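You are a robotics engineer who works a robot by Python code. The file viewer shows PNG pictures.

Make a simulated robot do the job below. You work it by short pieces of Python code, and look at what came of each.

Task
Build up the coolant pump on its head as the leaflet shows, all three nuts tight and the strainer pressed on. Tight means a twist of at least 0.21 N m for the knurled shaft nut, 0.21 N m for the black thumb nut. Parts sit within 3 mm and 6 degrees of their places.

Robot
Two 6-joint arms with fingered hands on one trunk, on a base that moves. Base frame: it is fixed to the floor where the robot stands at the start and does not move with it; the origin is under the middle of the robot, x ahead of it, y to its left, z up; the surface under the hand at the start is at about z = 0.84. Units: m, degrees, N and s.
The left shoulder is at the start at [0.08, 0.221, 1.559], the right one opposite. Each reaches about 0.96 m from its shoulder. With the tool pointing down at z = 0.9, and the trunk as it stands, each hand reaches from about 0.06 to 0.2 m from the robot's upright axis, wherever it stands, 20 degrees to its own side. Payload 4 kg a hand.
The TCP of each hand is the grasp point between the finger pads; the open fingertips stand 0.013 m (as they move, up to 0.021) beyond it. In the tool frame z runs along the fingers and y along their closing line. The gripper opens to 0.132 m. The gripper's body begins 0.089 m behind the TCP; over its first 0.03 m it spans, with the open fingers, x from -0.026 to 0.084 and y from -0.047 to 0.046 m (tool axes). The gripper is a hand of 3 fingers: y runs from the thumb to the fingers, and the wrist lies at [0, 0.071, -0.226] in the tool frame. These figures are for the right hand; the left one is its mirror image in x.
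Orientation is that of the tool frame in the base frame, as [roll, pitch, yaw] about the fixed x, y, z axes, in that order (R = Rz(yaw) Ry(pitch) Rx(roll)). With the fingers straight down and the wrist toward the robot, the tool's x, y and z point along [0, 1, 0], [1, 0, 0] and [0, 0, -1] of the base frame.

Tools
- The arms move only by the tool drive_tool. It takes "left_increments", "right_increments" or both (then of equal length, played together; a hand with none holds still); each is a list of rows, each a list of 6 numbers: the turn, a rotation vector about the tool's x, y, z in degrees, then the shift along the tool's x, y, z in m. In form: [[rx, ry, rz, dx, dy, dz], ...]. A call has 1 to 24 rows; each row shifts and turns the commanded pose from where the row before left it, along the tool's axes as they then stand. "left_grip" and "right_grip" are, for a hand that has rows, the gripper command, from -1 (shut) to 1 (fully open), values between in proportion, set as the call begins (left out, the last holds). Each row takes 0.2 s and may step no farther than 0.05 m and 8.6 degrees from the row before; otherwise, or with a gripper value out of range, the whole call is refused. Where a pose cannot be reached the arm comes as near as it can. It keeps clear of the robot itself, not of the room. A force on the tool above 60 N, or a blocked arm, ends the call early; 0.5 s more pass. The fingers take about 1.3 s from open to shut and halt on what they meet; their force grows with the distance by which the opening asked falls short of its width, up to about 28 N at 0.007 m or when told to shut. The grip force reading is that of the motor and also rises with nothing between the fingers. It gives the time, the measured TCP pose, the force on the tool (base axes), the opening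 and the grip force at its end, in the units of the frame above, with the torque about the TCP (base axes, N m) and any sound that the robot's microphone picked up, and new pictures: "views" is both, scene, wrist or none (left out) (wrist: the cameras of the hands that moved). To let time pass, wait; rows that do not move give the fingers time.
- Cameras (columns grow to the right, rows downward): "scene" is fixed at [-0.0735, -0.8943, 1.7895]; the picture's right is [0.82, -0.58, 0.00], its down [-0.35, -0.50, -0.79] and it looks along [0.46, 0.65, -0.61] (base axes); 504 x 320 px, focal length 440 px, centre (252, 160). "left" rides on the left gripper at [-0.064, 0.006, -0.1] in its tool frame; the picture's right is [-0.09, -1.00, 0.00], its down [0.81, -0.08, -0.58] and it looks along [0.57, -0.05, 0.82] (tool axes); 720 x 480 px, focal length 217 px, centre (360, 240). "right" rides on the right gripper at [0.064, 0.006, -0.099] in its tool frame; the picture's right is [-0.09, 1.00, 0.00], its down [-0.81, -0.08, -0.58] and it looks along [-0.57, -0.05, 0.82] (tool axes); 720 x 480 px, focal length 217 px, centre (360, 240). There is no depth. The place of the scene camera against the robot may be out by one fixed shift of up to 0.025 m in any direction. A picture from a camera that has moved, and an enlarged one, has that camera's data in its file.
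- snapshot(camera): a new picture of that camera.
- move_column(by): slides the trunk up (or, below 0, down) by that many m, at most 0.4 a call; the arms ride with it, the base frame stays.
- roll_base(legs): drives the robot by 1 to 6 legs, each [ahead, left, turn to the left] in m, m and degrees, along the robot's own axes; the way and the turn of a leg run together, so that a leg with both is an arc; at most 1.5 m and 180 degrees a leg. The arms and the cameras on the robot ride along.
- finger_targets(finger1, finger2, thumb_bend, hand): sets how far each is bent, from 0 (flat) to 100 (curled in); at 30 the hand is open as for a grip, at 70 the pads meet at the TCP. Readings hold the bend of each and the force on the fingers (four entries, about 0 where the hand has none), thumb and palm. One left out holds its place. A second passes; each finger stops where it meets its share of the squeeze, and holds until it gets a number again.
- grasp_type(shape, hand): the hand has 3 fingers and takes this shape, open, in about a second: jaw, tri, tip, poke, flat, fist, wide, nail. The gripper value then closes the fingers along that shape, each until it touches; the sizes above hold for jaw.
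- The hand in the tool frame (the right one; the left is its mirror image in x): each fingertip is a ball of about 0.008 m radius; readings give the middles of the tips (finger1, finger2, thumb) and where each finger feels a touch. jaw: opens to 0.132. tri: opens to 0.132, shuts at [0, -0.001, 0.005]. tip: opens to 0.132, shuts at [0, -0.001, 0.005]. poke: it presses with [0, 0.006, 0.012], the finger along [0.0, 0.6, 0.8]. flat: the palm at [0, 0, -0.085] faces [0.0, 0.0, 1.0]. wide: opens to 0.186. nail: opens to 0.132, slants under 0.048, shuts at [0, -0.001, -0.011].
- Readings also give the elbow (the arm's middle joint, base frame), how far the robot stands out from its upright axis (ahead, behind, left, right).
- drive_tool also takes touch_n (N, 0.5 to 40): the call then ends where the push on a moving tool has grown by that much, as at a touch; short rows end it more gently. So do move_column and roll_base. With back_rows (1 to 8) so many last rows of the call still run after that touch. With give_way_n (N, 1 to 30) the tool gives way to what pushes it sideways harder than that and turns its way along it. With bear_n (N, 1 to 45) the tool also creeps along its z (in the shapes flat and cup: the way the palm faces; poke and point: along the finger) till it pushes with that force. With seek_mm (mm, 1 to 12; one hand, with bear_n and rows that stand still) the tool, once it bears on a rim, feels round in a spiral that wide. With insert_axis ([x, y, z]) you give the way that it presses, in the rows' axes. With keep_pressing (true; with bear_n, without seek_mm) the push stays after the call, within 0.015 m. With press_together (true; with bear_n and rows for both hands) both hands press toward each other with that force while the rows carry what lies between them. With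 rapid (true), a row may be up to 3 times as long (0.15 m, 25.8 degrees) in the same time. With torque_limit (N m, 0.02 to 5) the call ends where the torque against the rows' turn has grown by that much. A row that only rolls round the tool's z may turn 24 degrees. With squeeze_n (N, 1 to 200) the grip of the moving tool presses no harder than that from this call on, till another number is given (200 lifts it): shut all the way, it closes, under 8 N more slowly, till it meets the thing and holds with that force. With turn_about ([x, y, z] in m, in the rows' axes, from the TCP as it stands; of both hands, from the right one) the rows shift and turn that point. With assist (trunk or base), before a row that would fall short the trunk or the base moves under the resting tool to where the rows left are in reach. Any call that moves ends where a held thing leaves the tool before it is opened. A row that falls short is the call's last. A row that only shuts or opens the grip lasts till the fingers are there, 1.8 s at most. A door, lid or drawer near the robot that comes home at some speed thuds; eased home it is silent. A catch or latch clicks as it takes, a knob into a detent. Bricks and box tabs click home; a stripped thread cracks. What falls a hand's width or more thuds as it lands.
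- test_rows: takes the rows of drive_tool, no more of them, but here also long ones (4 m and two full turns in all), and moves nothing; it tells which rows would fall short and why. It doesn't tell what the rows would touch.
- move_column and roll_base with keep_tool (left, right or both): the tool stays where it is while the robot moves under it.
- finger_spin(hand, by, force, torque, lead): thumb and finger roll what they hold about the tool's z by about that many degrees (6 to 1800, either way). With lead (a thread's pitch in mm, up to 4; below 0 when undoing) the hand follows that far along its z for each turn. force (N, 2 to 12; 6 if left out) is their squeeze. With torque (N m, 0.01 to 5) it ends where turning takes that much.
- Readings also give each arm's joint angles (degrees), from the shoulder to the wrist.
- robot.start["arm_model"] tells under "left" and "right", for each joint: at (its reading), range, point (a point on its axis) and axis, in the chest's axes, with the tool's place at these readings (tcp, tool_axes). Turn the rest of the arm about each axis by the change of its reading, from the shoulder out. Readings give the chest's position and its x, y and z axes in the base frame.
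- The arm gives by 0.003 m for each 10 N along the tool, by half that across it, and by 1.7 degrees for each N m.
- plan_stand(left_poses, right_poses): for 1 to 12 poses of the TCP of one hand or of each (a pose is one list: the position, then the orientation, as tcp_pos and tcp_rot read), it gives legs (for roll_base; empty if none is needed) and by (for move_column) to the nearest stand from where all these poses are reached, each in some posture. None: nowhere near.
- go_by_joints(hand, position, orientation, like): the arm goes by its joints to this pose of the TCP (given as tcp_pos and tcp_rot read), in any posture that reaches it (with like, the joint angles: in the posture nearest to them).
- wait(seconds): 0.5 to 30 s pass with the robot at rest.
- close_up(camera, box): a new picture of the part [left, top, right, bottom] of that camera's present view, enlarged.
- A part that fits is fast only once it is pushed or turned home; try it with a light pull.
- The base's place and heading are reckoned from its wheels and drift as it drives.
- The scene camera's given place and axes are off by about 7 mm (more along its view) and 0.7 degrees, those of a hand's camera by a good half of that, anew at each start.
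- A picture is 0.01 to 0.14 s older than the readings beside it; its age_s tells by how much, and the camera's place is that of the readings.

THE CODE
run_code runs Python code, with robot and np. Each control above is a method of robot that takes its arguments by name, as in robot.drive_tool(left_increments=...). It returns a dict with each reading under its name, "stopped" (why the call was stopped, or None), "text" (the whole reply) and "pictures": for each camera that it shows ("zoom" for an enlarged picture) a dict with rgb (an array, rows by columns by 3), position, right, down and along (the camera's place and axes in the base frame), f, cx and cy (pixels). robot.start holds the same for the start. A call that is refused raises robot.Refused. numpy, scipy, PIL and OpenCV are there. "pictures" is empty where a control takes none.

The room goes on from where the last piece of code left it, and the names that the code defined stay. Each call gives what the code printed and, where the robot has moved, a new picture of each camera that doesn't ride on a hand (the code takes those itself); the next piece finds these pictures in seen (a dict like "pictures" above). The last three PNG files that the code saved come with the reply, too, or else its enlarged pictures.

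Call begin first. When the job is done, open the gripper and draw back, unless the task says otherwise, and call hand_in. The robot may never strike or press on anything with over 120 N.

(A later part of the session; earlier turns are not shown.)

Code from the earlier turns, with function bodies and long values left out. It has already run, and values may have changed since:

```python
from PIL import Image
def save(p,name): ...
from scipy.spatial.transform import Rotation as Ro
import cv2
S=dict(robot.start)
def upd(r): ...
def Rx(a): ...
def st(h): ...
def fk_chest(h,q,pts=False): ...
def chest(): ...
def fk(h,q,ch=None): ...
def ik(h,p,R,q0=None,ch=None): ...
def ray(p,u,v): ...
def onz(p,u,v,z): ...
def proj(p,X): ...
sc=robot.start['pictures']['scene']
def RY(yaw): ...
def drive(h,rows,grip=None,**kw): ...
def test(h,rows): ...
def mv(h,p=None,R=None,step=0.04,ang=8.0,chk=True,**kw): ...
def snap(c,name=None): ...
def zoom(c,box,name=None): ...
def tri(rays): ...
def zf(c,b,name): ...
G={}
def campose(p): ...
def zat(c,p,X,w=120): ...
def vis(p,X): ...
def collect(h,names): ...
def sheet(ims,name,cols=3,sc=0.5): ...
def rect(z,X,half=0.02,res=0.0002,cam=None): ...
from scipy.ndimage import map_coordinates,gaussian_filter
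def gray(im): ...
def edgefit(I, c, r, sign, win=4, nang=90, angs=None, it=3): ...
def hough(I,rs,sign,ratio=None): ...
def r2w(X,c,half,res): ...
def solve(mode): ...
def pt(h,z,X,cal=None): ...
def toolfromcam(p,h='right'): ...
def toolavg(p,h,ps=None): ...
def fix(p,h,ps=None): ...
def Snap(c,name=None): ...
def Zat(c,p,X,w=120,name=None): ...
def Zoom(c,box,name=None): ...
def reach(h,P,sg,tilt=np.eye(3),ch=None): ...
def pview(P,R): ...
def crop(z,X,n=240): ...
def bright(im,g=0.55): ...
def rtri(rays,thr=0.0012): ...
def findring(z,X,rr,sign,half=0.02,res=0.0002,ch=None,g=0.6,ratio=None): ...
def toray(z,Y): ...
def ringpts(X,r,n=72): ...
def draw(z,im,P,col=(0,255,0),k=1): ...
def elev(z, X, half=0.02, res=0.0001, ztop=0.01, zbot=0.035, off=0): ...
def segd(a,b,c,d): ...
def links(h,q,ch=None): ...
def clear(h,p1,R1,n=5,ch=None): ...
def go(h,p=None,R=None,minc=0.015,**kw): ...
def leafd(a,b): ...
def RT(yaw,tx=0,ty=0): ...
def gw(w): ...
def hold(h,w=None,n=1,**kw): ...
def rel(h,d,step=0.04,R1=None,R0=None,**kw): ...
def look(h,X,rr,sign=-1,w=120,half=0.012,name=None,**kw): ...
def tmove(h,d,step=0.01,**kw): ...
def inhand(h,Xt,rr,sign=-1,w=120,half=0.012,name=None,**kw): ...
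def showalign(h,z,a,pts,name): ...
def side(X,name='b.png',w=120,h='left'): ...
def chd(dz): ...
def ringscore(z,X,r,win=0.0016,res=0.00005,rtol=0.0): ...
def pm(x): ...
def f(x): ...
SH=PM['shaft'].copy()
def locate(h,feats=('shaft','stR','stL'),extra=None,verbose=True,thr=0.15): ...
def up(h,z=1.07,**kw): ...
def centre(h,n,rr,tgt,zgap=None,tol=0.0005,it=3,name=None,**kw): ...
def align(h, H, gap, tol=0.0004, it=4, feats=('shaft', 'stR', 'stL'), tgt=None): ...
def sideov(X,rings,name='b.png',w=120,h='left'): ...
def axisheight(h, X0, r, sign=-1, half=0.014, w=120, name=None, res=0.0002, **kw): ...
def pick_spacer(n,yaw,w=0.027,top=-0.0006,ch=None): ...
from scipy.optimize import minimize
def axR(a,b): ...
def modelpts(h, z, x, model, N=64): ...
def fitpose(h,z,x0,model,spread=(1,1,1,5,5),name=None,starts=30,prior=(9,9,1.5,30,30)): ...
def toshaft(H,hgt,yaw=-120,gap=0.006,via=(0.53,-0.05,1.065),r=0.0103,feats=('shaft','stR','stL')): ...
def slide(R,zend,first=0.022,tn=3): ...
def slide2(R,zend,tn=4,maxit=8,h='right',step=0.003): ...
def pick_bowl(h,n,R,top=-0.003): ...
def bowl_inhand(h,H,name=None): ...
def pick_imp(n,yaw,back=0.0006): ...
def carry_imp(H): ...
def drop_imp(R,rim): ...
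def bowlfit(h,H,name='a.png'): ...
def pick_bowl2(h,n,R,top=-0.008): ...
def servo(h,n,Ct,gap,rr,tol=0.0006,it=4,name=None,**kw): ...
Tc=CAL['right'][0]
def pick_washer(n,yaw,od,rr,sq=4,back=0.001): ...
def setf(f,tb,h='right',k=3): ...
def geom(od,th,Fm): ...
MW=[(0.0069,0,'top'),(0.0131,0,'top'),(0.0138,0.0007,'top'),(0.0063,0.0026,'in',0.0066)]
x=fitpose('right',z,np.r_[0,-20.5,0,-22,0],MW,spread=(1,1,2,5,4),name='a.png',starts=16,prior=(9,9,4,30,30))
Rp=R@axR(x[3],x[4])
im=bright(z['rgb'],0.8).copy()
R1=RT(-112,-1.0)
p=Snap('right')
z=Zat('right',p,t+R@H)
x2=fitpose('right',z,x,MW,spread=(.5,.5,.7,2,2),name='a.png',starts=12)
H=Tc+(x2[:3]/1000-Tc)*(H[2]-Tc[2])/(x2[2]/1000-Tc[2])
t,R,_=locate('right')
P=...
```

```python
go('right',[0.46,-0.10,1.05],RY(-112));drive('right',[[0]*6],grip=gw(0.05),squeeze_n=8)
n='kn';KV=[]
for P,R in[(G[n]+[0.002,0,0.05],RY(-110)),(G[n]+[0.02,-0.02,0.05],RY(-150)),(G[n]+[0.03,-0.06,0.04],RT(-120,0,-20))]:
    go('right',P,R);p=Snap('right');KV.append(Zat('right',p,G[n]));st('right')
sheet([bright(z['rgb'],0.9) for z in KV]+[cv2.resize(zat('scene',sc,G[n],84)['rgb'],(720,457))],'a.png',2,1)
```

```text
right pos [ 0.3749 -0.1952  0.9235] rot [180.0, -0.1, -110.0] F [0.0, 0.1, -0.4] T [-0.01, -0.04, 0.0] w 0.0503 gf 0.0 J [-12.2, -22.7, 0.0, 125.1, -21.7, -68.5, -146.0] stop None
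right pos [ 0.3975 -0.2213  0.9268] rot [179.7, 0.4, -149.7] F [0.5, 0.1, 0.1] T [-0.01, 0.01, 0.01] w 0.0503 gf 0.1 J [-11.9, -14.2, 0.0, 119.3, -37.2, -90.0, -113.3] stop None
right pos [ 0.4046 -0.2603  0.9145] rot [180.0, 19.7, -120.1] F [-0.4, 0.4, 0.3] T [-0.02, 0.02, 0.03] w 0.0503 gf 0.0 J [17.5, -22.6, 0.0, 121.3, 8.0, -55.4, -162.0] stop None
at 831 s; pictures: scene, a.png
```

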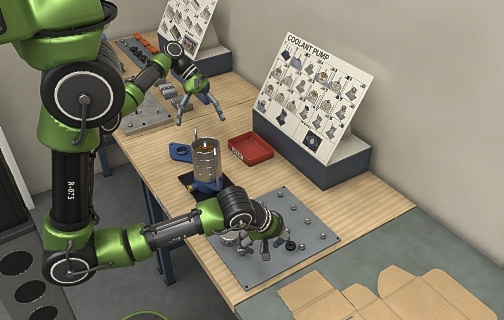

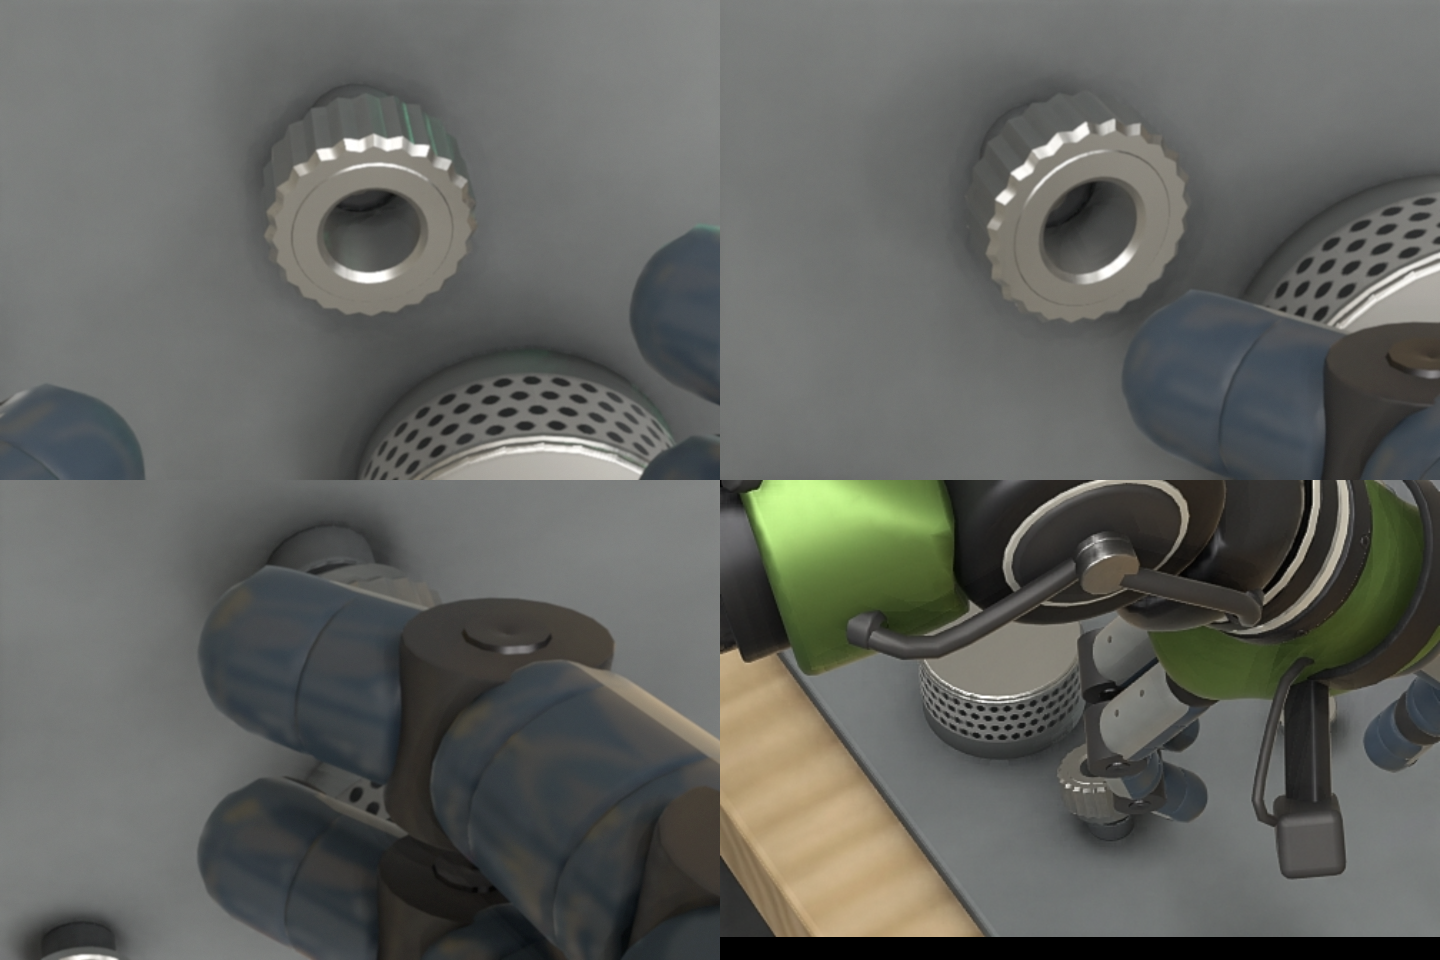

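```python
def gradmaps(z):
    if 'Gs' not in z:
        Gs=[]
        for sg in(3.0,1.2):
            J=np.log(gaussian_filter(z['rgb'].astype(np.float32),(sg,sg,0))+15);gy,gx=np.gradient(J,axis=(0,1))
            Gs.append([(gx*gx).sum(2)*sg**2,(gx*gy).sum(2)*sg**2,(gy*gy).sum(2)*sg**2])
        z['Gs']=Gs
    return z['Gs']
def mpts(z,x,model,N=64):
    # x: top centre in mm (base), tilt of the upward axis toward +x,+y (deg)
    Rp=Ro.from_rotvec(np.radians([-x[4],x[3],0])).as_matrix()@np.diag([1,-1,-1.]);c=np.array(x[:3])/1000;o,C=campose(z)
    A=np.linspace(0,2*np.pi,N,endpoint=False);cam=Rp.T@(o-c);out=[]
    for r,dz,kind,*ex in model:
        L=np.c_[r*np.cos(A),r*np.sin(A),dz+0*A];Tn=np.c_[-np.sin(A),np.cos(A),0*A]
        if kind=='top': m=np.ones(N,bool)
        elif kind=='out': m=(np.cos(A)*(cam[0]-L[:,0])+np.sin(A)*(cam[1]-L[:,1]))>0.01
        else:
            k=(L[:,2]-0.0005)/(L[:,2]-cam[2]);Q=L+(cam-L)*k[:,None];m=np.hypot(Q[:,0],Q[:,1])<(ex[0] if ex else r)-0.0003
        def pr(L):
            d=(L@Rp.T+c-o)@C;return np.c_[z['cx']+z['f']*d[:,0]/d[:,2],z['cy']+z['f']*d[:,1]/d[:,2]]-0.5
        uv=pr(L);t=pr(L+Tn*1e-4)-uv;t/=np.linalg.norm(t,axis=1)[:,None];out.append((uv[m],t[m]))
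    return out
def escore(z,x,model,k):
    tot=0
    for uv,t in mpts(z,x,model):
        if len(uv)==0: continue
        a,b,c=[map_coordinates(g,[uv[:,1],uv[:,0]],order=1) for g in gradmaps(z)[k]]
        gn=np.sqrt(np.maximum(a*t[:,1]**2-2*b*t[:,0]*t[:,1]+c*t[:,0]**2,0));gt=np.sqrt(np.maximum(a*t[:,0]**2+2*b*t[:,0]*t[:,1]+c*t[:,1]**2,0))
        v=np.maximum(gn-1.5*gt,0);tot+=(v/(v+0.08)).sum()
    return tot
def fitbase(z,x0,model,spread=(1,1,0.3,6,6),prior=(9,9,0.5,30,30),nbest=4,verbose=True):
    x0=np.array(x0,float);cost=lambda x,k:-escore(z,x,model,k)+0.5*(((x-x0)/np.array(prior))**2).sum()
    rng=np.random.default_rng(0);cand=[x0]+[x0+rng.normal(size=5)*spread for i in range(500)];cand.sort(key=lambda x:cost(x,0));res=[]
    for x in cand[:nbest]:
        for k,ss in((0,0.5),(1,0.15)):
            x=minimize(cost,x,args=(k,),method='Nelder-Mead',options=dict(initial_simplex=np.vstack([x,x+np.diag([.6,.6,.6,4,4])*ss]),maxfev=350,xatol=0.01,fatol=0.01)).x
        res.append((cost(x,1),x))
    res.sort(key=lambda r:r[0])
    if verbose: print('fit',[(round(float(c),1),list(map(float,x_.round(1)))) for c,x_ in res[:3]])
    return res[0][1]
def ovl(z,x,model,g=0.7):
    im=bright(z['rgb'],g).copy()
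    for uv,t in mpts(z,x,model):
        for q in uv: cv2.circle(im,(int(q[0]*16),int(q[1]*16)),16,(0,255,0),-1,cv2.LINE_AA,4)
    return im
MK=[(0.0060,0.0008,'top'),(0.0068,0,'top'),(0.0100,0,'top')]
xs=[fitbase(z,np.r_[G['kn']*1000,-5,10],MK,spread=(1.5,1.5,.5,7,7),prior=(9,9,1.5,30,30)) for z in KV[:2]]
sheet([ovl(z,x,MK,1) for z,x in zip(KV,xs)],'a.png',2,1)
```

```text
fit [(-94.3, [373.4, -200.7, 876.5, -1.7, 11.0]), (-93.9, [373.3, -200.7, 876.7, -3.2, 11.8]), (-92.3, [373.4, -200.7, 876.9, -0.1, 13.6])]
fit [(-92.6, [373.6, -200.6, 877.9, -0.9, 10.8]), (-90.9, [373.6, -200.5, 878.0, -1.0, 13.8]), (-80.9, [373.8, -200.3, 875.1, 5.4, 20.3])]
at 831 s; pictures: a.png
```

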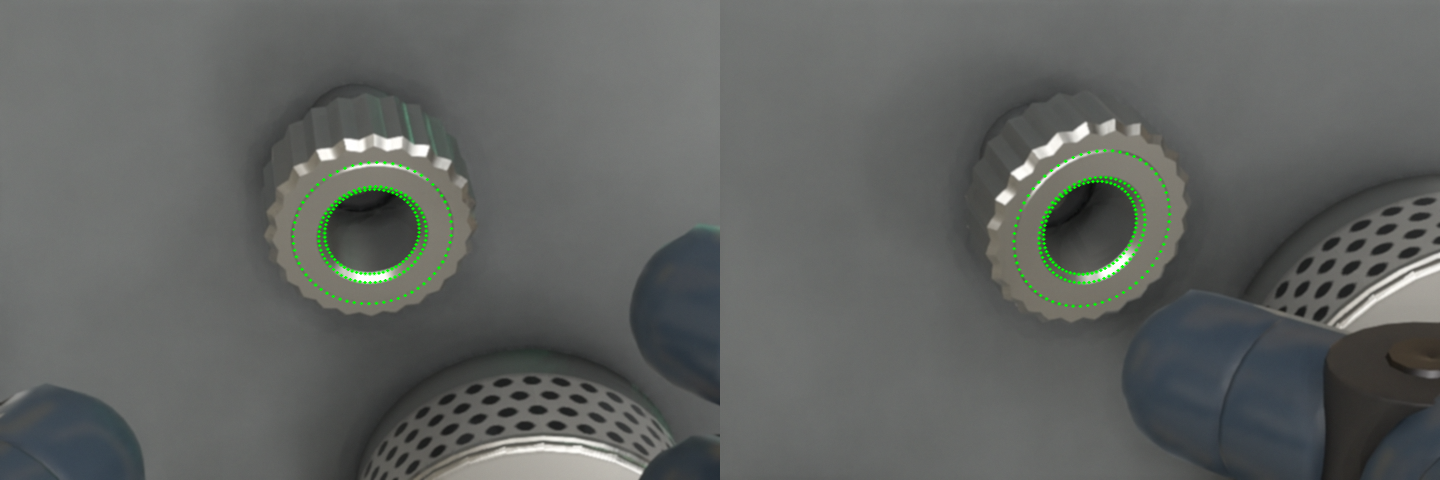

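```python
def Raxis(yaw,ax,ay): return Ro.from_rotvec(np.radians([-ay,ax,0])).as_matrix()@RY(yaw)
xk=np.array([373.6,-200.6,876.5,-1.7,11.7])
R=Raxis(-104,xk[3],xk[4]);hold('right',0.035)
go('right',xk[:3]/1000+[0,0,0.06],R)
cy=0.0013
go('right',xk[:3]/1000-R@[0,cy,0.025],R,step=0.015);st('right')
def servo2(h,x,model,Ht,it=3,tol=0.0006,name='a.png',w=120,**kw):
    for i in range(it):
        p=Snap(h);z=Zat(h,p,x[:3]/1000,w);x=fitbase(z,x,model,**kw);t,R=z['tool'];e=R.T@(x[:3]/1000-t)-Ht;print('   e',(e*1000).round(2))
        if name: Image.fromarray(ovl(z,x,model,0.8)).save(name)
        if np.linalg.norm(e[:2])<tol and abs(e[2])<0.0012: break
        tmove(h,e,step=0.006)
    return x,e
xk,e=servo2('right',xk,MK,np.array([0,cy,0.016]),spread=(1,1,.3,3,3),prior=(9,9,0.4,5,5))
```

```text
right pos [ 0.3741 -0.196   0.8989] rot [-175.7, -10.8, -104.5] F [0.0, 0.0, -0.1] T [-0.05, 0.04, -0.03] w 0.0352 gf 0.0 J [-21.5, -22.8, 0.0, 119.6, -34.6, -66.4, -143.0] stop None
fit [(-94.6, [374.0, -200.1, 876.6, -1.1, 10.8]), (-94.6, [374.0, -200.1, 876.6, -1.1, 10.8]), (-94.6, [374.0, -200.1, 876.6, -1.1, 10.8])]
   e [-0.6  -1.35  6.52]
fit [(-93.1, [374.3, -200.3, 876.8, 0.7, 10.8]), (-93.0, [374.3, -200.4, 876.8, -0.3, 10.5]), (-93.0, [374.3, -200.4, 876.7, -0.3, 10.4])]
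   e [-0.6   0.41  0.43]
fit [(-95.0, [373.6, -200.2, 877.1, -1.1, 11.0]), (-95.0, [373.6, -200.2, 877.0, -1.2, 10.9]), (-95.0, [373.6, -200.2, 877.1, -0.5, 10.9])]
   e [ 0.4   0.48 -0.24]
at 838 s; pictures: scene, a.png
```

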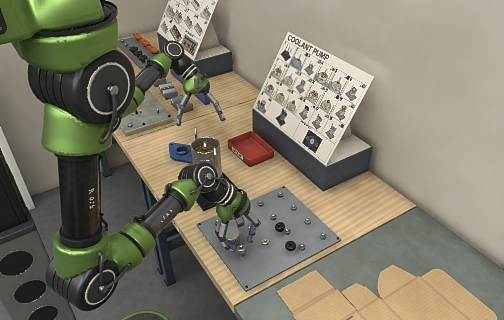

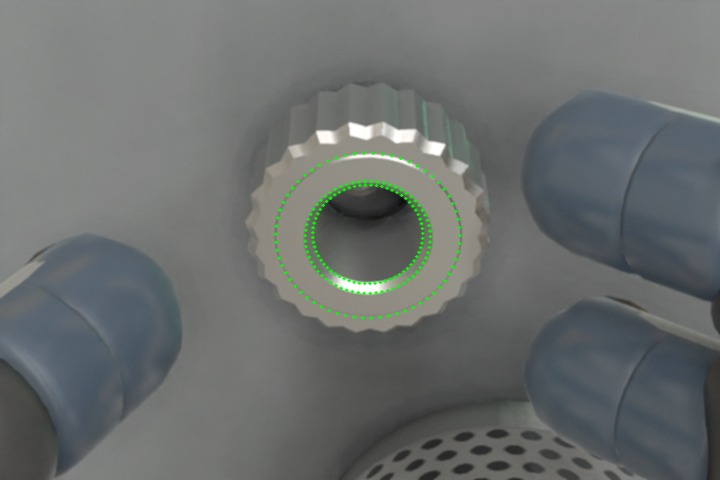

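```python
r=tmove('right',[0.0004,0.0004,0.0185],step=0.003,touch_n=3);st('right')
p=Snap('right');z=Zat('right',p,xk[:3]/1000);x=fitbase(z,xk,MK,spread=(1,1,.3,3,3),prior=(9,9,0.4,5,5));t,R=z['tool'];e=R.T@(x[:3]/1000-t);print(e*1000)
drive('right',[[0]*6],grip=-1,squeeze_n=8);hold('right',n=4);print(S['right_finger forces'],S['right_fingertips'],S.get('right_touch'),S['right_mean force'])
tmove('right',[0,0,-0.012],step=0.003);hold('right',n=4);print(S['right_finger forces'],S['right_fingertips'],S.get('right_touch'),S['right_mean force'])
p=Snap('right');t,R=p['tool'];z=Zat('right',p,t+R@e);x=fitpose('right',z,np.r_[e*1000,0,0],MK,name='a.png',starts=12,prior=(9,9,1,10,10))
```

```text
right pos [ 0.3745 -0.201   0.876 ] rot [-175.7, -10.8, -104.5] F [-1.2, 0.7, 1.2] T [0.02, 0.0, 0.02] w 0.0352 gf 0.0 J [-20.1, -22.9, 0.0, 115.7, -35.0, -62.3, -141.7] stop None
fit [(-99.4, [373.4, -200.4, 877.8, -0.5, 13.0]), (-98.5, [373.5, -200.3, 877.4, -0.9, 12.7]), (-98.5, [373.5, -200.3, 877.4, -0.9, 12.7])]
[ 0.0421  0.7252 -2.5263]
[2.6, 2.7, 0.1, 0.0, 5.4, 0.0] [[0.0119, 0.0139, 0.0051], [-0.0115, 0.0183, 0.0051], [-0.0002, -0.0196, 0.0041]] [[0.0067, 0.0089, 0.0053], [-0.0103, 0.0136, 0.0045], [-0.0014, -0.0129, 0.005]] [0.24, -0.34, 0.22]
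[2.4, 3.0, 0.0, 0.1, 5.2, 0.1] [[0.0119, 0.0139, 0.0051], [-0.0115, 0.0183, 0.0051], [-0.0002, -0.0196, 0.0041]] [[0.0061, 0.0084, 0.0059], [-0.0089, 0.0133, 0.0048], [-0.0014, -0.0125, 0.0032]] [0.02, 0.19, -0.62]
fit [(np.float64(-91.6), [-0.2, 1.2, -4.1, 0.8, 4.9]), (np.float64(-91.6), [-0.2, 1.2, -4.1, 0.8, 4.9]), (np.float64(-88.3), [-0.9, 1.1, -2.8, 1.9, 3.7])]
at 844 s; pictures: scene, a.png
```

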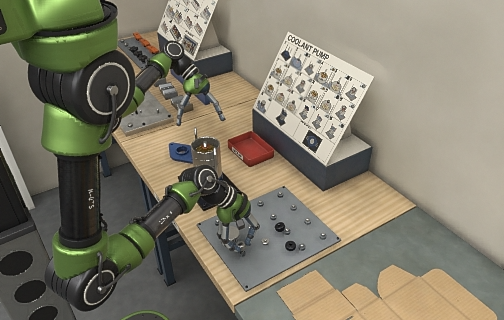

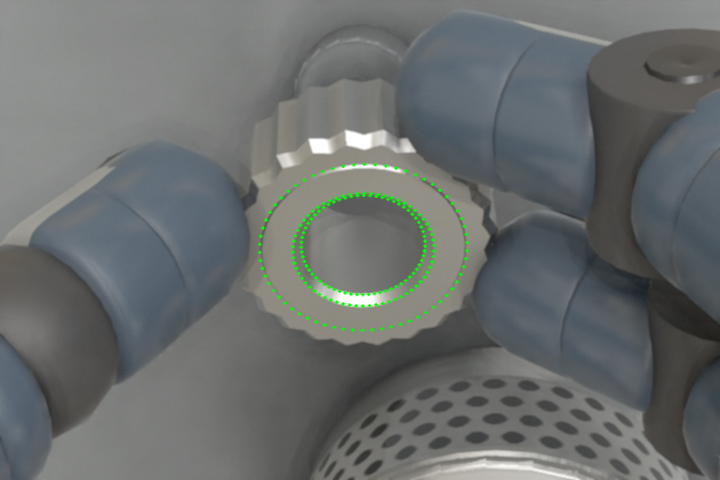

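```python
rel('right',[0,0,0.03],step=0.01)
go('right',[0.42,-0.13,1.0],RY(-108),step=0.025);go('right',[0.46,-0.03,1.07],RY(-108),step=0.025)
go('right',[0.456,0.097,1.062],RY(-107),step=0.02);hold('right',n=3);print(S['right_fingertips'],S['right_touch'])
p=Snap('right');t,R=p['tool'];zr=Zat('right',p,t+R@[-0.002,0.001,0],120,'a.png');t,R,_=locate('right')
zl=sideov(t-[0,0,0.012],[(SH,0.0049,(255,0,0)),(t+R@[-0.003,0.001,0.0004],0.013,(0,255,0))])
zs=zat('scene',sc,t,84);save(zs,'c.png')
```

```text
[[0.0119, 0.0139, 0.0051], [-0.0115, 0.0183, 0.0051], [-0.0002, -0.0196, 0.0041]] [[0.0067, 0.0092, 0.0059], [-0.009, 0.0145, 0.0049], [-0.0007, -0.0131, 0.0044]]
locate [('stR', np.float64(0.24)), ('stL', np.float64(0.16))] corr [ 0.6  -0.25  0.99] cost 2.0
at 852 s; pictures: scene, a.png, b.png, c.png
```

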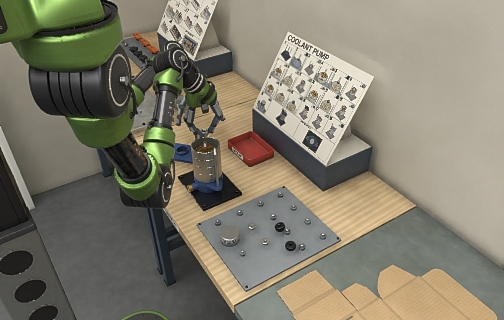

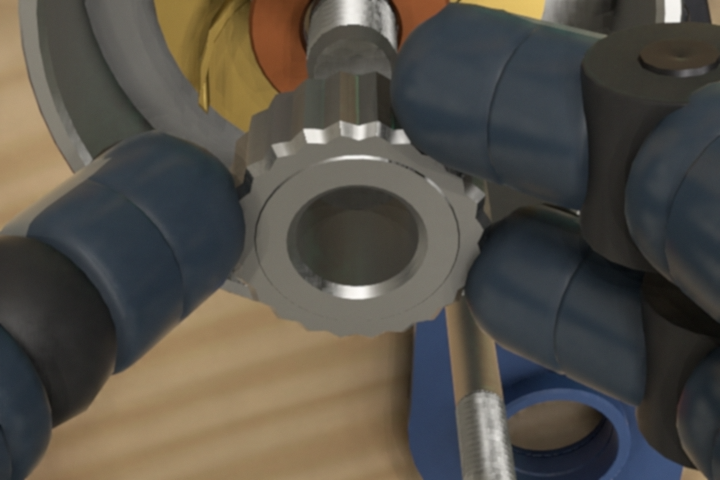

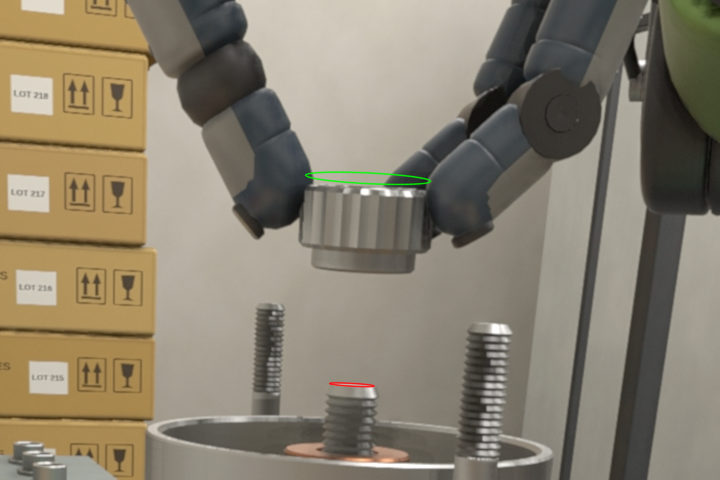

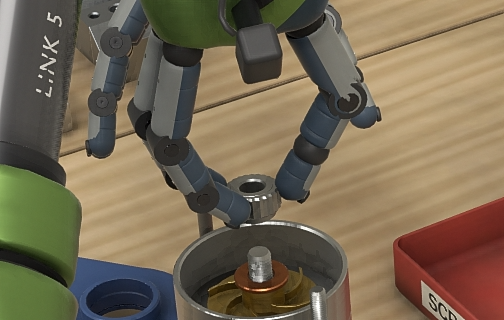

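```python
MK=[(0.0063,0.0008,'top'),(0.0071,0,'top'),(0.0105,0,'top')]
x=fitpose('right',zr,np.r_[-4,1,1.7,0,6],MK,name='a.png',starts=12,prior=(9,9,0.6,10,10))
Hk=x[:3]/1000
go('right',[0.46,-0.03,1.07],RY(-110),step=0.025);go('right',[0.44,-0.2,0.98],RY(-118),step=0.025)
R=RY(-118)@axR(x[3],x[4]).T
PK=np.array([0.42,-0.275,0.8485+0.017])
go('right',PK-R@Hk+[0,0,0.012],R,step=0.02);st('right')
r=rel('right',[0,0,-0.016],R0=R,step=0.0015,touch_n=2.5);hold('right',n=3);st('right');print(S['right_mean force'],S['right_touch'])
zs=zat('scene',sc,PK,84);save(zs,'c.png')
```

```text
fit [(np.float64(-99.1), [-3.4, 0.9, 1.6, -0.3, 3.8]), (np.float64(-99.1), [-3.4, 0.9, 1.6, -0.3, 3.8]), (np.float64(-99.1), [-3.4, 0.9, 1.5, -0.3, 3.9])]
right pos [ 0.4179 -0.2795  0.879 ] rot [179.8, 4.1, -117.9] F [-0.4, -0.2, -0.4] T [0.0, 0.01, 0.01] w 0.0185 gf 5.7 J [8.4, -17.0, 0.0, 113.4, -11.1, -57.6, -156.4] stop None
!! stopped in row 11 (right hand): the force on the tool changed by as much as was asked; the commanded pose now lies on the row's line, as far along as the tool got
STOPPED stopped in row 11 (right hand): the force on the tool changed by as much as was asked; the commanded pose now lies on the row's line, as far along as the tool got
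right pos [ 0.4197 -0.2776  0.8667] rot [179.9, 4.0, -117.9] F [-0.1, 0.1, 1.2] T [-0.02, -0.01, 0.01] w 0.0185 gf 5.1 J [8.0, -17.1, 0.0, 111.6, -11.7, -55.8, -155.5] stop None
[0.1, -0.03, 0.72] [[0.0065, 0.0084, 0.0058], [-0.0086, 0.0135, 0.0054], [-0.001, -0.0133, 0.0035]]
at 862 s; pictures: scene, a.png, c.png
```

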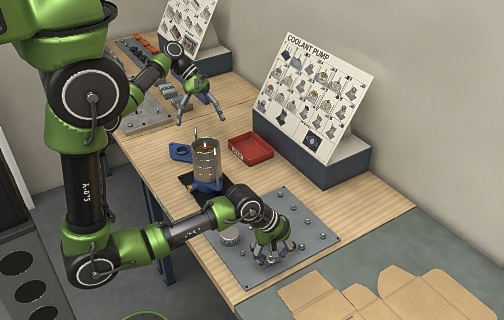

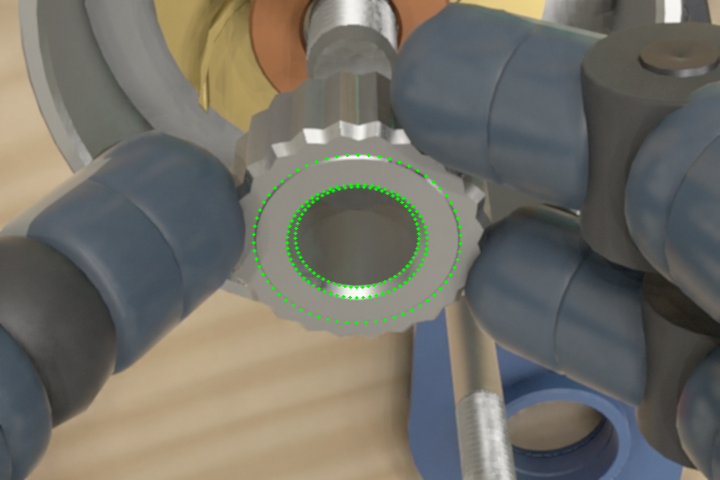

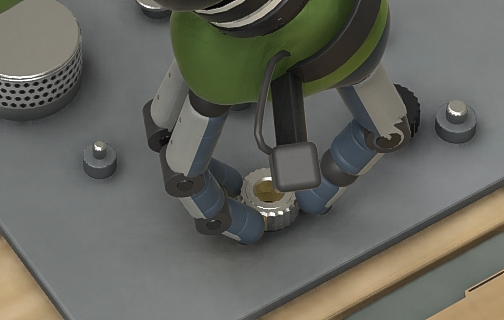

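```python
hold('right',0.04);up('right',0.90)
G['kn']=PK.copy();rays=[];R=RY(-118)
for P in(PK+[0.02,-0.03,0.06],PK+[-0.01,0.02,0.035],PK+[0,0,0.02]):
    go('right',P,R,step=0.02);p=Snap('right');z=Zat('right',p,G['kn']);x=fitbase(z,np.r_[G['kn']*1000,0,0],MK,spread=(1.5,1.5,.3,1,1),prior=(9,9,0.3,0.5,0.5));rays.append(toray(z,x[:3]/1000));G['kn']=x[:3]/1000
print(tri(rays));Image.fromarray(ovl(z,x,MK,1)).save('a.png')
for k,r0 in enumerate((0.0063,0.0071,0.0105,0.013)):
    Y,r,s_,im=ringscore(z,G['kn']-[0,0,0.0008*(k in(0,3))],r0,win=0.0005,rtol=0.0006);print(r0,round(r,5),round(s_,3),Y)
```

```text
fit [(-34.5, [421.3, -273.1, 865.6, -0.2, -0.2]), (-28.1, [420.4, -273.3, 865.5, 0.0, -0.0]), (-27.9, [420.6, -273.0, 865.5, -0.0, -0.0])]
fit [(-108.6, [420.1, -272.1, 866.1, -0.5, -0.4]), (-104.8, [420.3, -271.9, 865.8, 0.2, 0.2]), (-104.6, [420.3, -271.9, 865.7, 0.2, 0.2])]
fit [(-109.7, [419.9, -273.4, 866.4, -0.3, -0.3]), (-109.7, [419.9, -273.4, 866.4, -0.3, -0.3]), (-104.2, [420.2, -273.2, 866.1, 0.6, 0.1])]
(array([ 0.4217, -0.2708,  0.8609]), [0.00011372029018990298, 6.523719699533153e-05, 0.00014834187485657322])
0.0063 0.0063 0.241 [ 0.4199 -0.2735  0.8656]
0.0071 0.0072 0.225 [ 0.42   -0.2734  0.8664]
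0.0105 0.0102 0.179 [ 0.4199 -0.2734  0.8664]
0.013 0.0126 0.152 [ 0.4201 -0.2731  0.8656]
at 868 s; pictures: scene, a.png
```

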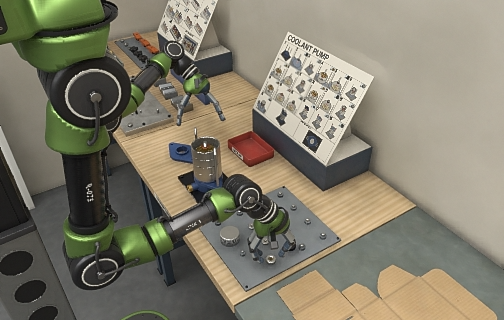

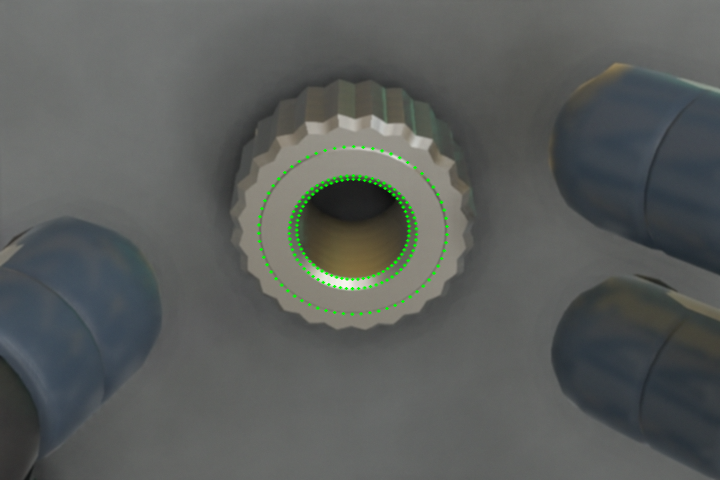

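```python
MK=[(0.00635,0.0008,'top'),(0.00725,0,'top'),(0.0103,0,'top')]
xk=np.r_[420.2,-272.9,865.3,0,0];kw=dict(spread=(1,1,.1,.3,.3),prior=(9,9,0.05,0.2,0.2),nbest=2)
hold('right',0.035)
xk,e=servo2('right',xk,MK,np.array([0,0.0014,0.012]),it=1,**kw)
r=tmove('right',[0,0,0.011],step=0.003,touch_n=3)
xk,e=servo2('right',xk,MK,np.array([0,0.0014,-0.0012]),it=4,tol=0.0005,**kw);st('right')
drive('right',[[0]*6],grip=-1,squeeze_n=8);hold('right',n=4);print(S['right_finger forces'],S['right_fingertips'],S.get('right_touch'),S['right_mean force'])
tmove('right',[0,0,-0.012],step=0.003);hold('right',n=4);print(S['right_finger forces'],S['right_fingertips'],S.get('right_touch'),S['right_mean force'])
p=Snap('right');t,R=p['tool'];z=Zat('right',p,t);x=fitpose('right',z,np.r_[0,1.4,-1.2,0,0],MK,name='a.png',starts=12,prior=(9,9,1,10,10))
```

```text
fit [(-110.7, [420.4, -272.2, 865.3, 0.1, 0.1]), (-110.7, [420.4, -272.2, 865.3, 0.1, 0.1])]
   e [-3.09 -1.8   7.3 ]
fit [(-111.7, [420.0, -272.4, 865.3, 0.1, 0.1]), (-111.7, [420.0, -272.4, 865.3, 0.1, 0.1])]
   e [-0.06  1.27  2.18]
fit [(-109.3, [419.6, -272.0, 865.3, 0.2, 0.3]), (-109.3, [419.6, -272.0, 865.3, 0.2, 0.3])]
   e [ 0.25  0.01 -0.99]
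right pos [ 0.4207 -0.273   0.8632] rot [-179.9, 0.2, -118.0] F [-0.2, -0.4, -0.6] T [-0.02, -0.01, -0.02] w 0.0365 gf 0.1 J [4.2, -15.9, 0.0, 110.1, -17.7, -57.7, -151.5] stop None
[3.2, 2.7, 0.0, 0.0, 5.8, 0.0] [[0.0124, 0.0175, 0.0049], [-0.0112, 0.0166, 0.0048], [0.0003, -0.019, 0.0041]] [[0.0098, 0.0115, 0.0046], [-0.0074, 0.0122, 0.0056], [-0.0003, -0.0113, 0.004]] [-0.12, -0.06, -0.34]
[3.5, 2.8, 0.0, 0.1, 6.0, 0.2] [[0.0124, 0.0175, 0.0049], [-0.0118, 0.0177, 0.0051], [0.0003, -0.019, 0.0041]] [[0.0093, 0.0117, 0.005], [-0.0078, 0.0122, 0.0043], [-0.0013, -0.0116, 0.0037]] [0.36, -0.05, -0.47]
fit [(np.float64(-99.9), [-0.1, 1.8, -1.9, 0.4, -0.8]), (np.float64(-99.9), [-0.1, 1.8, -1.9, 0.4, -0.8]), (np.float64(-99.9), [-0.1, 1.8, -1.9, 0.4, -0.8])]
at 876 s; pictures: scene, a.png
```

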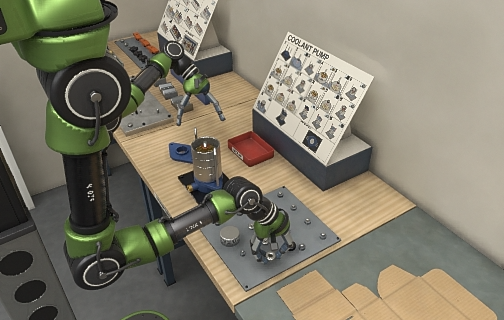

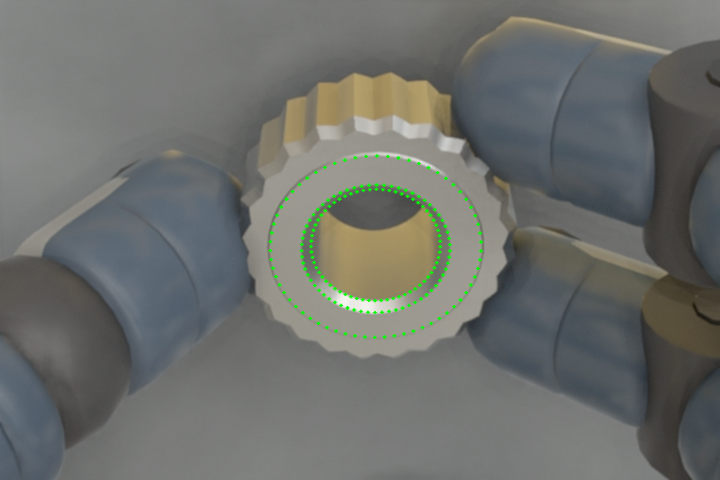

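```python
Hk=x[:3]/1000
rel('right',[0,0,0.03],step=0.01);go('right',[0.46,-0.15,1.0],RY(-110),step=0.025)
upd(robot.move_column(by=0.09,keep_tool='both'));print(S['chest position']);st('left')
go('right',[0.47,-0.03,1.075],RY(-100),step=0.025)
R=RY(-72);go('right',SH-R@Hk+[0,0,0.045],R,step=0.02);st('right')
t,R=align('right',Hk,0.017+0.005,tol=0.0005,it=5,feats=('stR','stL'));P=t+R@Hk
zl=sideov(SH+[0,0,0.008],[(SH,0.0049,(255,0,0)),(P,0.013,(0,255,0)),(P-[0,0,0.0168],0.0103,(0,255,0))])
Zat('right',Snap('right'),P,150,'a.png');
```

```text
[0.002, 0.0005, 1.5622]
left pos [0.5297 0.2607 0.9886] rot [179.7, -34.9, -114.8] F [0.3, 0.4, 0.1] T [0.02, -0.01, 0.0] w 0.1321 gf 0.0 J [23.0, 15.0, 0.0, 75.7, 50.7, -84.5, 142.8] stop None
right pos [0.4559 0.1017 1.0641] rot [-179.8, -0.2, -71.9] F [-0.2, 0.2, -1.0] T [-0.02, -0.01, 0.0] w 0.0217 gf 7.1 J [-44.4, 9.1, 0.0, 103.0, -17.3, -75.5, -155.0] stop None
locate [('stR', np.float64(0.24)), ('stL', np.float64(0.21))] corr [ 0.9  -0.35  0.62] cost 1.9
  part-target [ 1.02  1.15 44.59] tilt [ 0.24 -0.08]
locate [('stR', np.float64(0.24)), ('stL', np.float64(0.17))] corr [-0.23 -0.49  0.71] cost 2.0
  part-target [-0.56 -1.41 22.27] tilt [ 0.19 -0.1 ]
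locate [('stR', np.float64(0.24)), ('stL', np.float64(0.17))] corr [-0.24 -0.43  0.65] cost 1.9
  part-target [-0.66 -1.23 22.13] tilt [ 0.2  -0.09]
locate [('stR', np.float64(0.24)), ('stL', np.float64(0.17))] corr [ 0.18 -0.54  0.18] cost 0.9
  part-target [ 0.98  1.25 21.78] tilt [ 0.25 -0.11]
locate [('stR', np.float64(0.24)), ('stL', np.float64(0.17))] corr [ 0.27 -0.48  0.48] cost 1.1
  part-target [ 0.35 -0.51 21.74] tilt [ 0.21 -0.05]
at 889 s; pictures: scene, b.png, a.png
```

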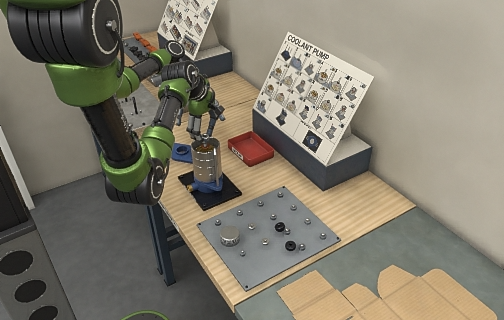

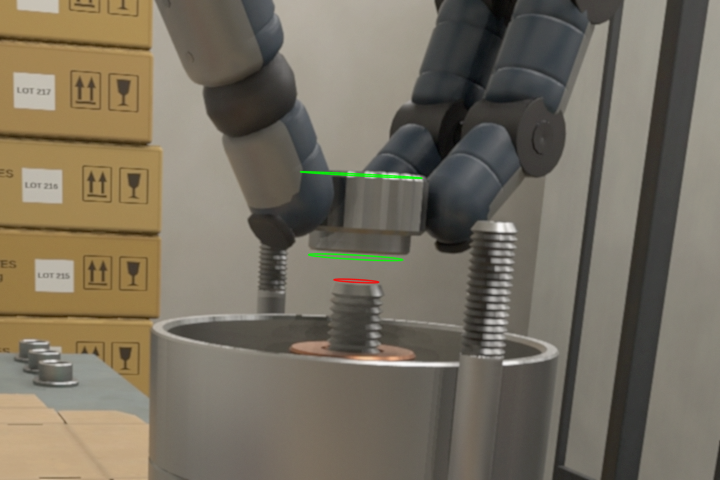

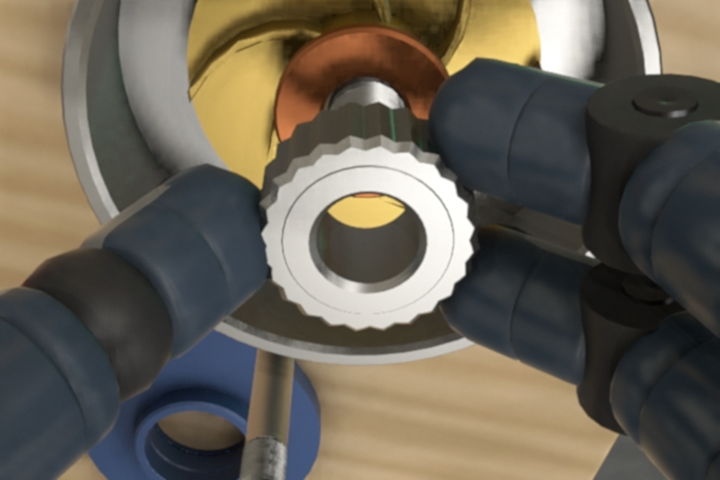

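```python
r=rel('right',[0,0,-0.014],step=0.001,R0=R,touch_n=3);hold('right',n=3);st('right');print(S['right_mean force']);print(r['text'][-300:])
t,R,_=locate('right');print(t+R@Hk-SH)
zl=side(SH+[0,0,0.008],'b.png');Zat('right',Snap('right'),t+R@Hk,120,'a.png');
```

```text
right pos [0.4564 0.1009 1.0297] rot [-179.8, -0.2, -71.9] F [-0.7, -0.9, -0.4] T [-0.01, 0.02, 0.02] w 0.0217 gf 6.8 J [-44.3, 7.8, 0.0, 98.6, -17.8, -70.1, -153.3] stop None
[-0.41, -0.28, -0.44]
s allow a turn about the tool's z of: [80.0, -10.0]
trunk travel left (down, up): [-0.816, 0.024]
robot x, y, heading: [-0.001, 0.0008, -0.1]
stands out: [0.612, 0.29, 0.474, 0.321]
chest position: [0.0038, 0.0027, 1.5628]
chest axes: [[1.0, 0.0, -0.0022], [0.0, 1.0, -0.0011], [0.0022, 0.0011, 1.0]]
locate [('stR', np.float64(0.24)), ('stL', np.float64(0.17))] corr [ 0.26 -0.36  0.48] cost 1.1
[0.0005 0.0003 0.0091]
at 893 s; pictures: scene, b.png, a.png
```

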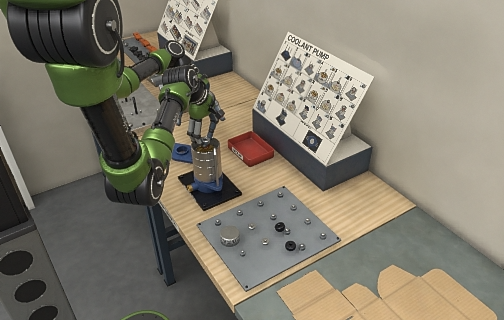

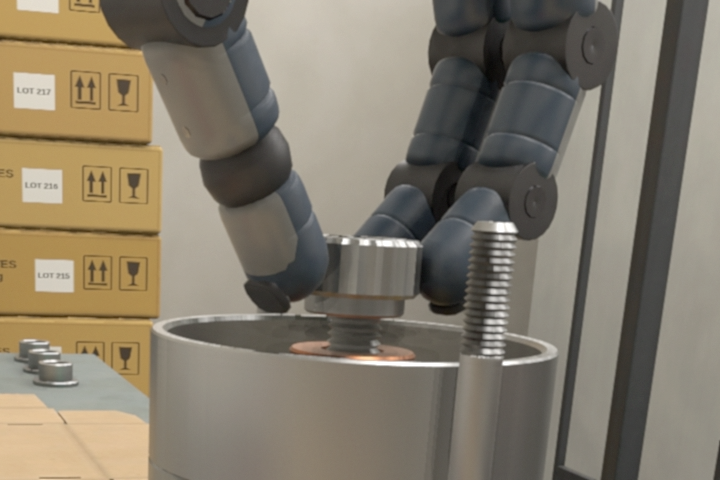

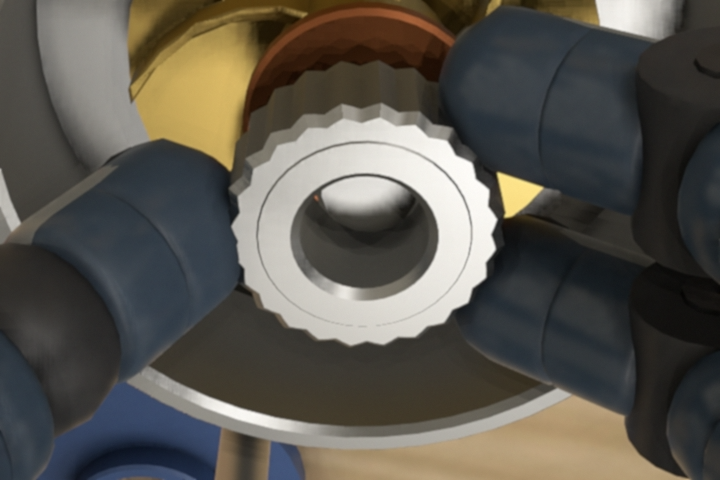

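```python
r=rel('right',[0,0,-0.008],step=0.001,R0=R,touch_n=3);hold('right',n=3);st('right');print(S['right_mean force']);print(r['text'][-500:])
t,R,_=locate('right');print(t+R@Hk-SH)
zl=side(SH+[0,0,0.008],'b.png')
```

```text
!! stopped in row 8 (right hand): the force on the tool changed by as much as was asked; the commanded pose now lies on the row's line, as far along as the tool got
STOPPED stopped in row 8 (right hand): the force on the tool changed by as much as was asked; the commanded pose now lies on the row's line, as far along as the tool got
right pos [0.4564 0.1008 1.026 ] rot [-179.8, -0.1, -71.9] F [0.1, 1.1, 1.0] T [0.03, 0.04, -0.04] w 0.0209 gf 5.6 J [-44.3, 7.6, 0.0, 98.2, -17.8, -69.5, -153.1] stop None
[-0.42, 0.71, 0.87]
442, -0.1601, 1.1933]
right joints allow a turn about the tool's z of: [80.0, -10.0]
trunk travel left (down, up): [-0.815, 0.025]
robot x, y, heading: [-0.001, 0.0008, -0.1]
stands out: [0.612, 0.29, 0.475, 0.32]
chest position: [0.0037, 0.003, 1.5627]
chest axes: [[1.0, 0.0001, -0.0021], [-0.0001, 1.0, -0.0012], [0.0021, 0.0012, 1.0]]
stopped in row 8 (right hand): the force on the tool changed by as much as was asked; the commanded pose now lies on the row's line, as far along as the tool got
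locate [('shaft', np.float64(0.21)), ('stR', np.float64(0.24)), ('stL', np.float64(0.17))] corr [-0.52 -0.48 -0.28] cost 5.3
[-0.0002 -0.      0.0051]
at 896 s; pictures: scene, b.png
```

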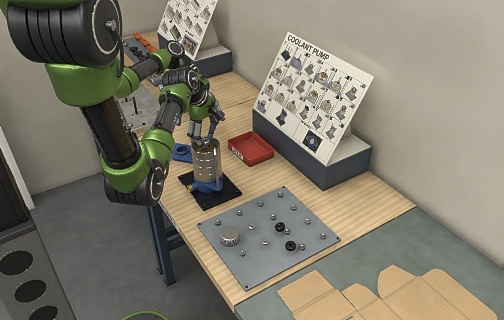

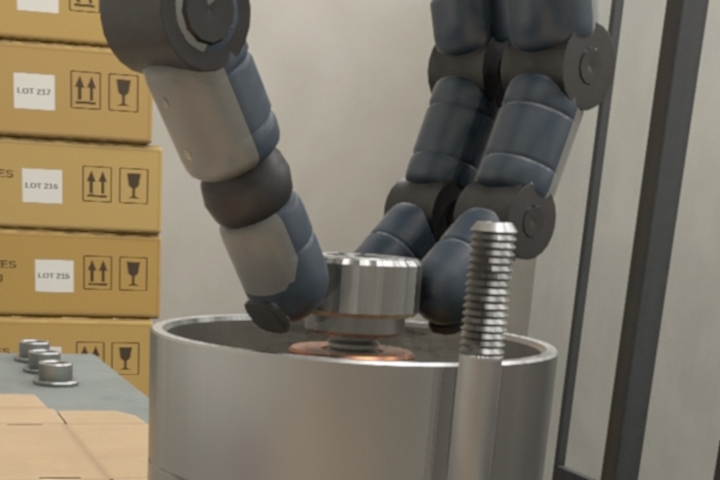

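```python
def turn(h,deg,Hc,step=6,**kw):
    k=int(np.ceil(abs(deg)/step));r=drive(h,[[0,0,deg/k,0,0,0]]*k,turn_about=[float(Hc[0]),float(Hc[1]),0.0],**kw);return r
def tail(r):
    L=r['text'].split('\n');k=[i for i,l in enumerate(L) if l.startswith('right_elbow')][0]
    print('\n'.join(l for l in L[k+1:] if not l.startswith(('trunk','robot x','stands','chest'))))
r=turn('right',65,Hk,bear_n=3,torque_limit=0.12);tail(r);st('right')
zl=side(SH+[0,0,0.008],'b.png');t,R,_=locate('right');print(t+R@Hk-SH);Zat('right',Snap('right'),t+R@Hk,120,'a.png');
```

```text
right joints allow a turn about the tool's z of: [20.0, -80.0]
right pos [0.4552 0.0983 1.0248] rot [-179.7, 0.3, -137.1] F [0.0, 2.1, 2.8] T [0.01, 0.02, 0.05] w 0.0205 gf 8.2 J [-48.9, 17.4, 0.0, 84.9, -41.3, -102.8, -93.4] stop None
locate [('shaft', np.float64(0.17)), ('stR', np.float64(0.21))] corr [ 0.44 -0.34  0.29] cost 1.4
[-0.0003 -0.      0.0042]
at 898 s; pictures: scene, b.png, a.png
```

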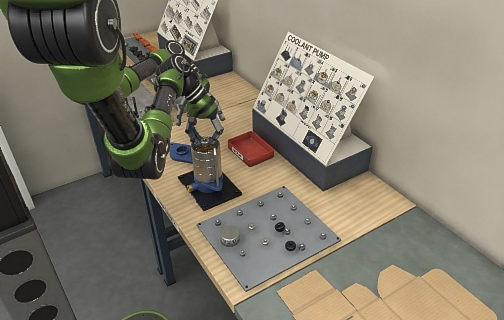

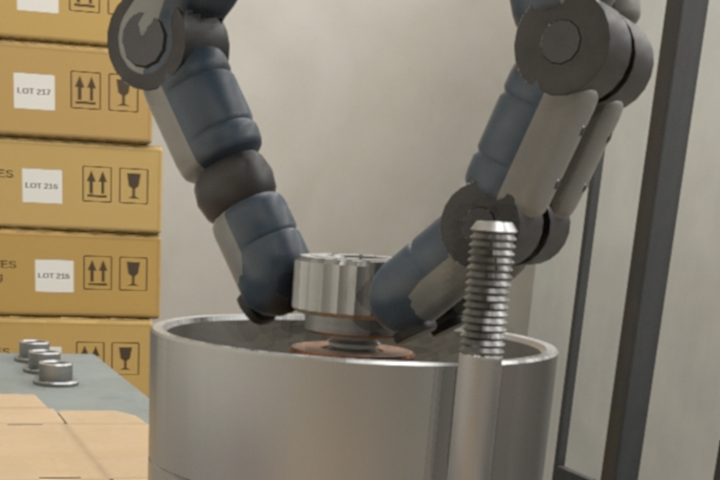

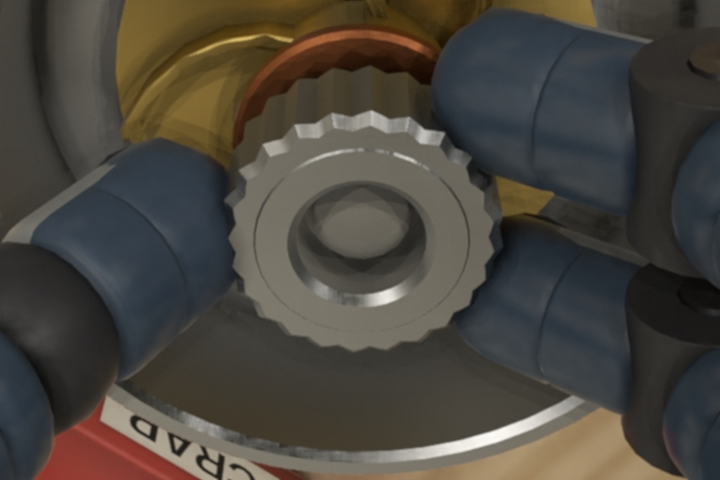

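```python
hold('right',0.034);turn('right',-35,Hk,step=8)
t,R=align('right',np.array([0,0.001,-0.0012]),0.0045,tol=0.0006,it=3)
r=upd(robot.finger_spin(hand='right',by=360,force=6,torque=0.1,lead=1.75));tail(r);st('right');print(S['right_fingertips'])
pl=Snap('left');u,v=proj(pl,SH);LBOX=[int(u-60),int(v-40),int(u+60),int(v+40)]
def nutview(name='b.png'):
    z=Zoom('left',LBOX);im=bright(z['rgb'],0.8)[::-1,::-1];Image.fromarray(cv2.resize(im[150:350,210:560],None,fx=2,fy=2,interpolation=cv2.INTER_CUBIC)).save(name);return z
nutview();t,R,_=locate('right');Zat('right',Snap('right'),t+R@Hk,120,'a.png');
```

```text
locate [('shaft', np.float64(0.22)), ('stR', np.float64(0.24)), ('stL', np.float64(0.19))] corr [ 0.93 -0.51  0.37] cost 4.5
  part-target [ 0.79 -0.62  3.29] tilt [ 0.33 -0.22]
locate [('shaft', np.float64(0.22)), ('stR', np.float64(0.24)), ('stL', np.float64(0.2))] corr [ 0.05 -0.8   0.67] cost 4.9
  part-target [0.56 0.05 3.48] tilt [ 0.33 -0.12]
locate [('shaft', np.float64(0.23)), ('stR', np.float64(0.24)), ('stL', np.float64(0.19))] corr [ 0.08 -0.41 -0.19] cost 4.3
  part-target [-0.45  0.07  4.6 ] tilt [ 0.34 -0.13]
fingers rolled: 360.0
strokes: 8
right pos [0.4533 0.1007 1.0243] rot [-179.6, 0.5, -132.1] F [-0.1, -0.2, 0.0] T [-0.05, 0.03, 0.0] w 0.0297 gf 0.1 J [-49.2, 16.4, 0.0, 86.2, -41.2, -99.8, -96.8] stop None
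[[0.0121, 0.0234, 0.0054], [-0.013, 0.023, 0.0046], [-0.0001, -0.0239, 0.0041]]
locate [('shaft', np.float64(0.23)), ('stR', np.float64(0.21)), ('stL', np.float64(0.16))] corr [ 0.31 -0.6   0.78] cost 2.2
at 958 s; pictures: scene, b.png, a.png
```

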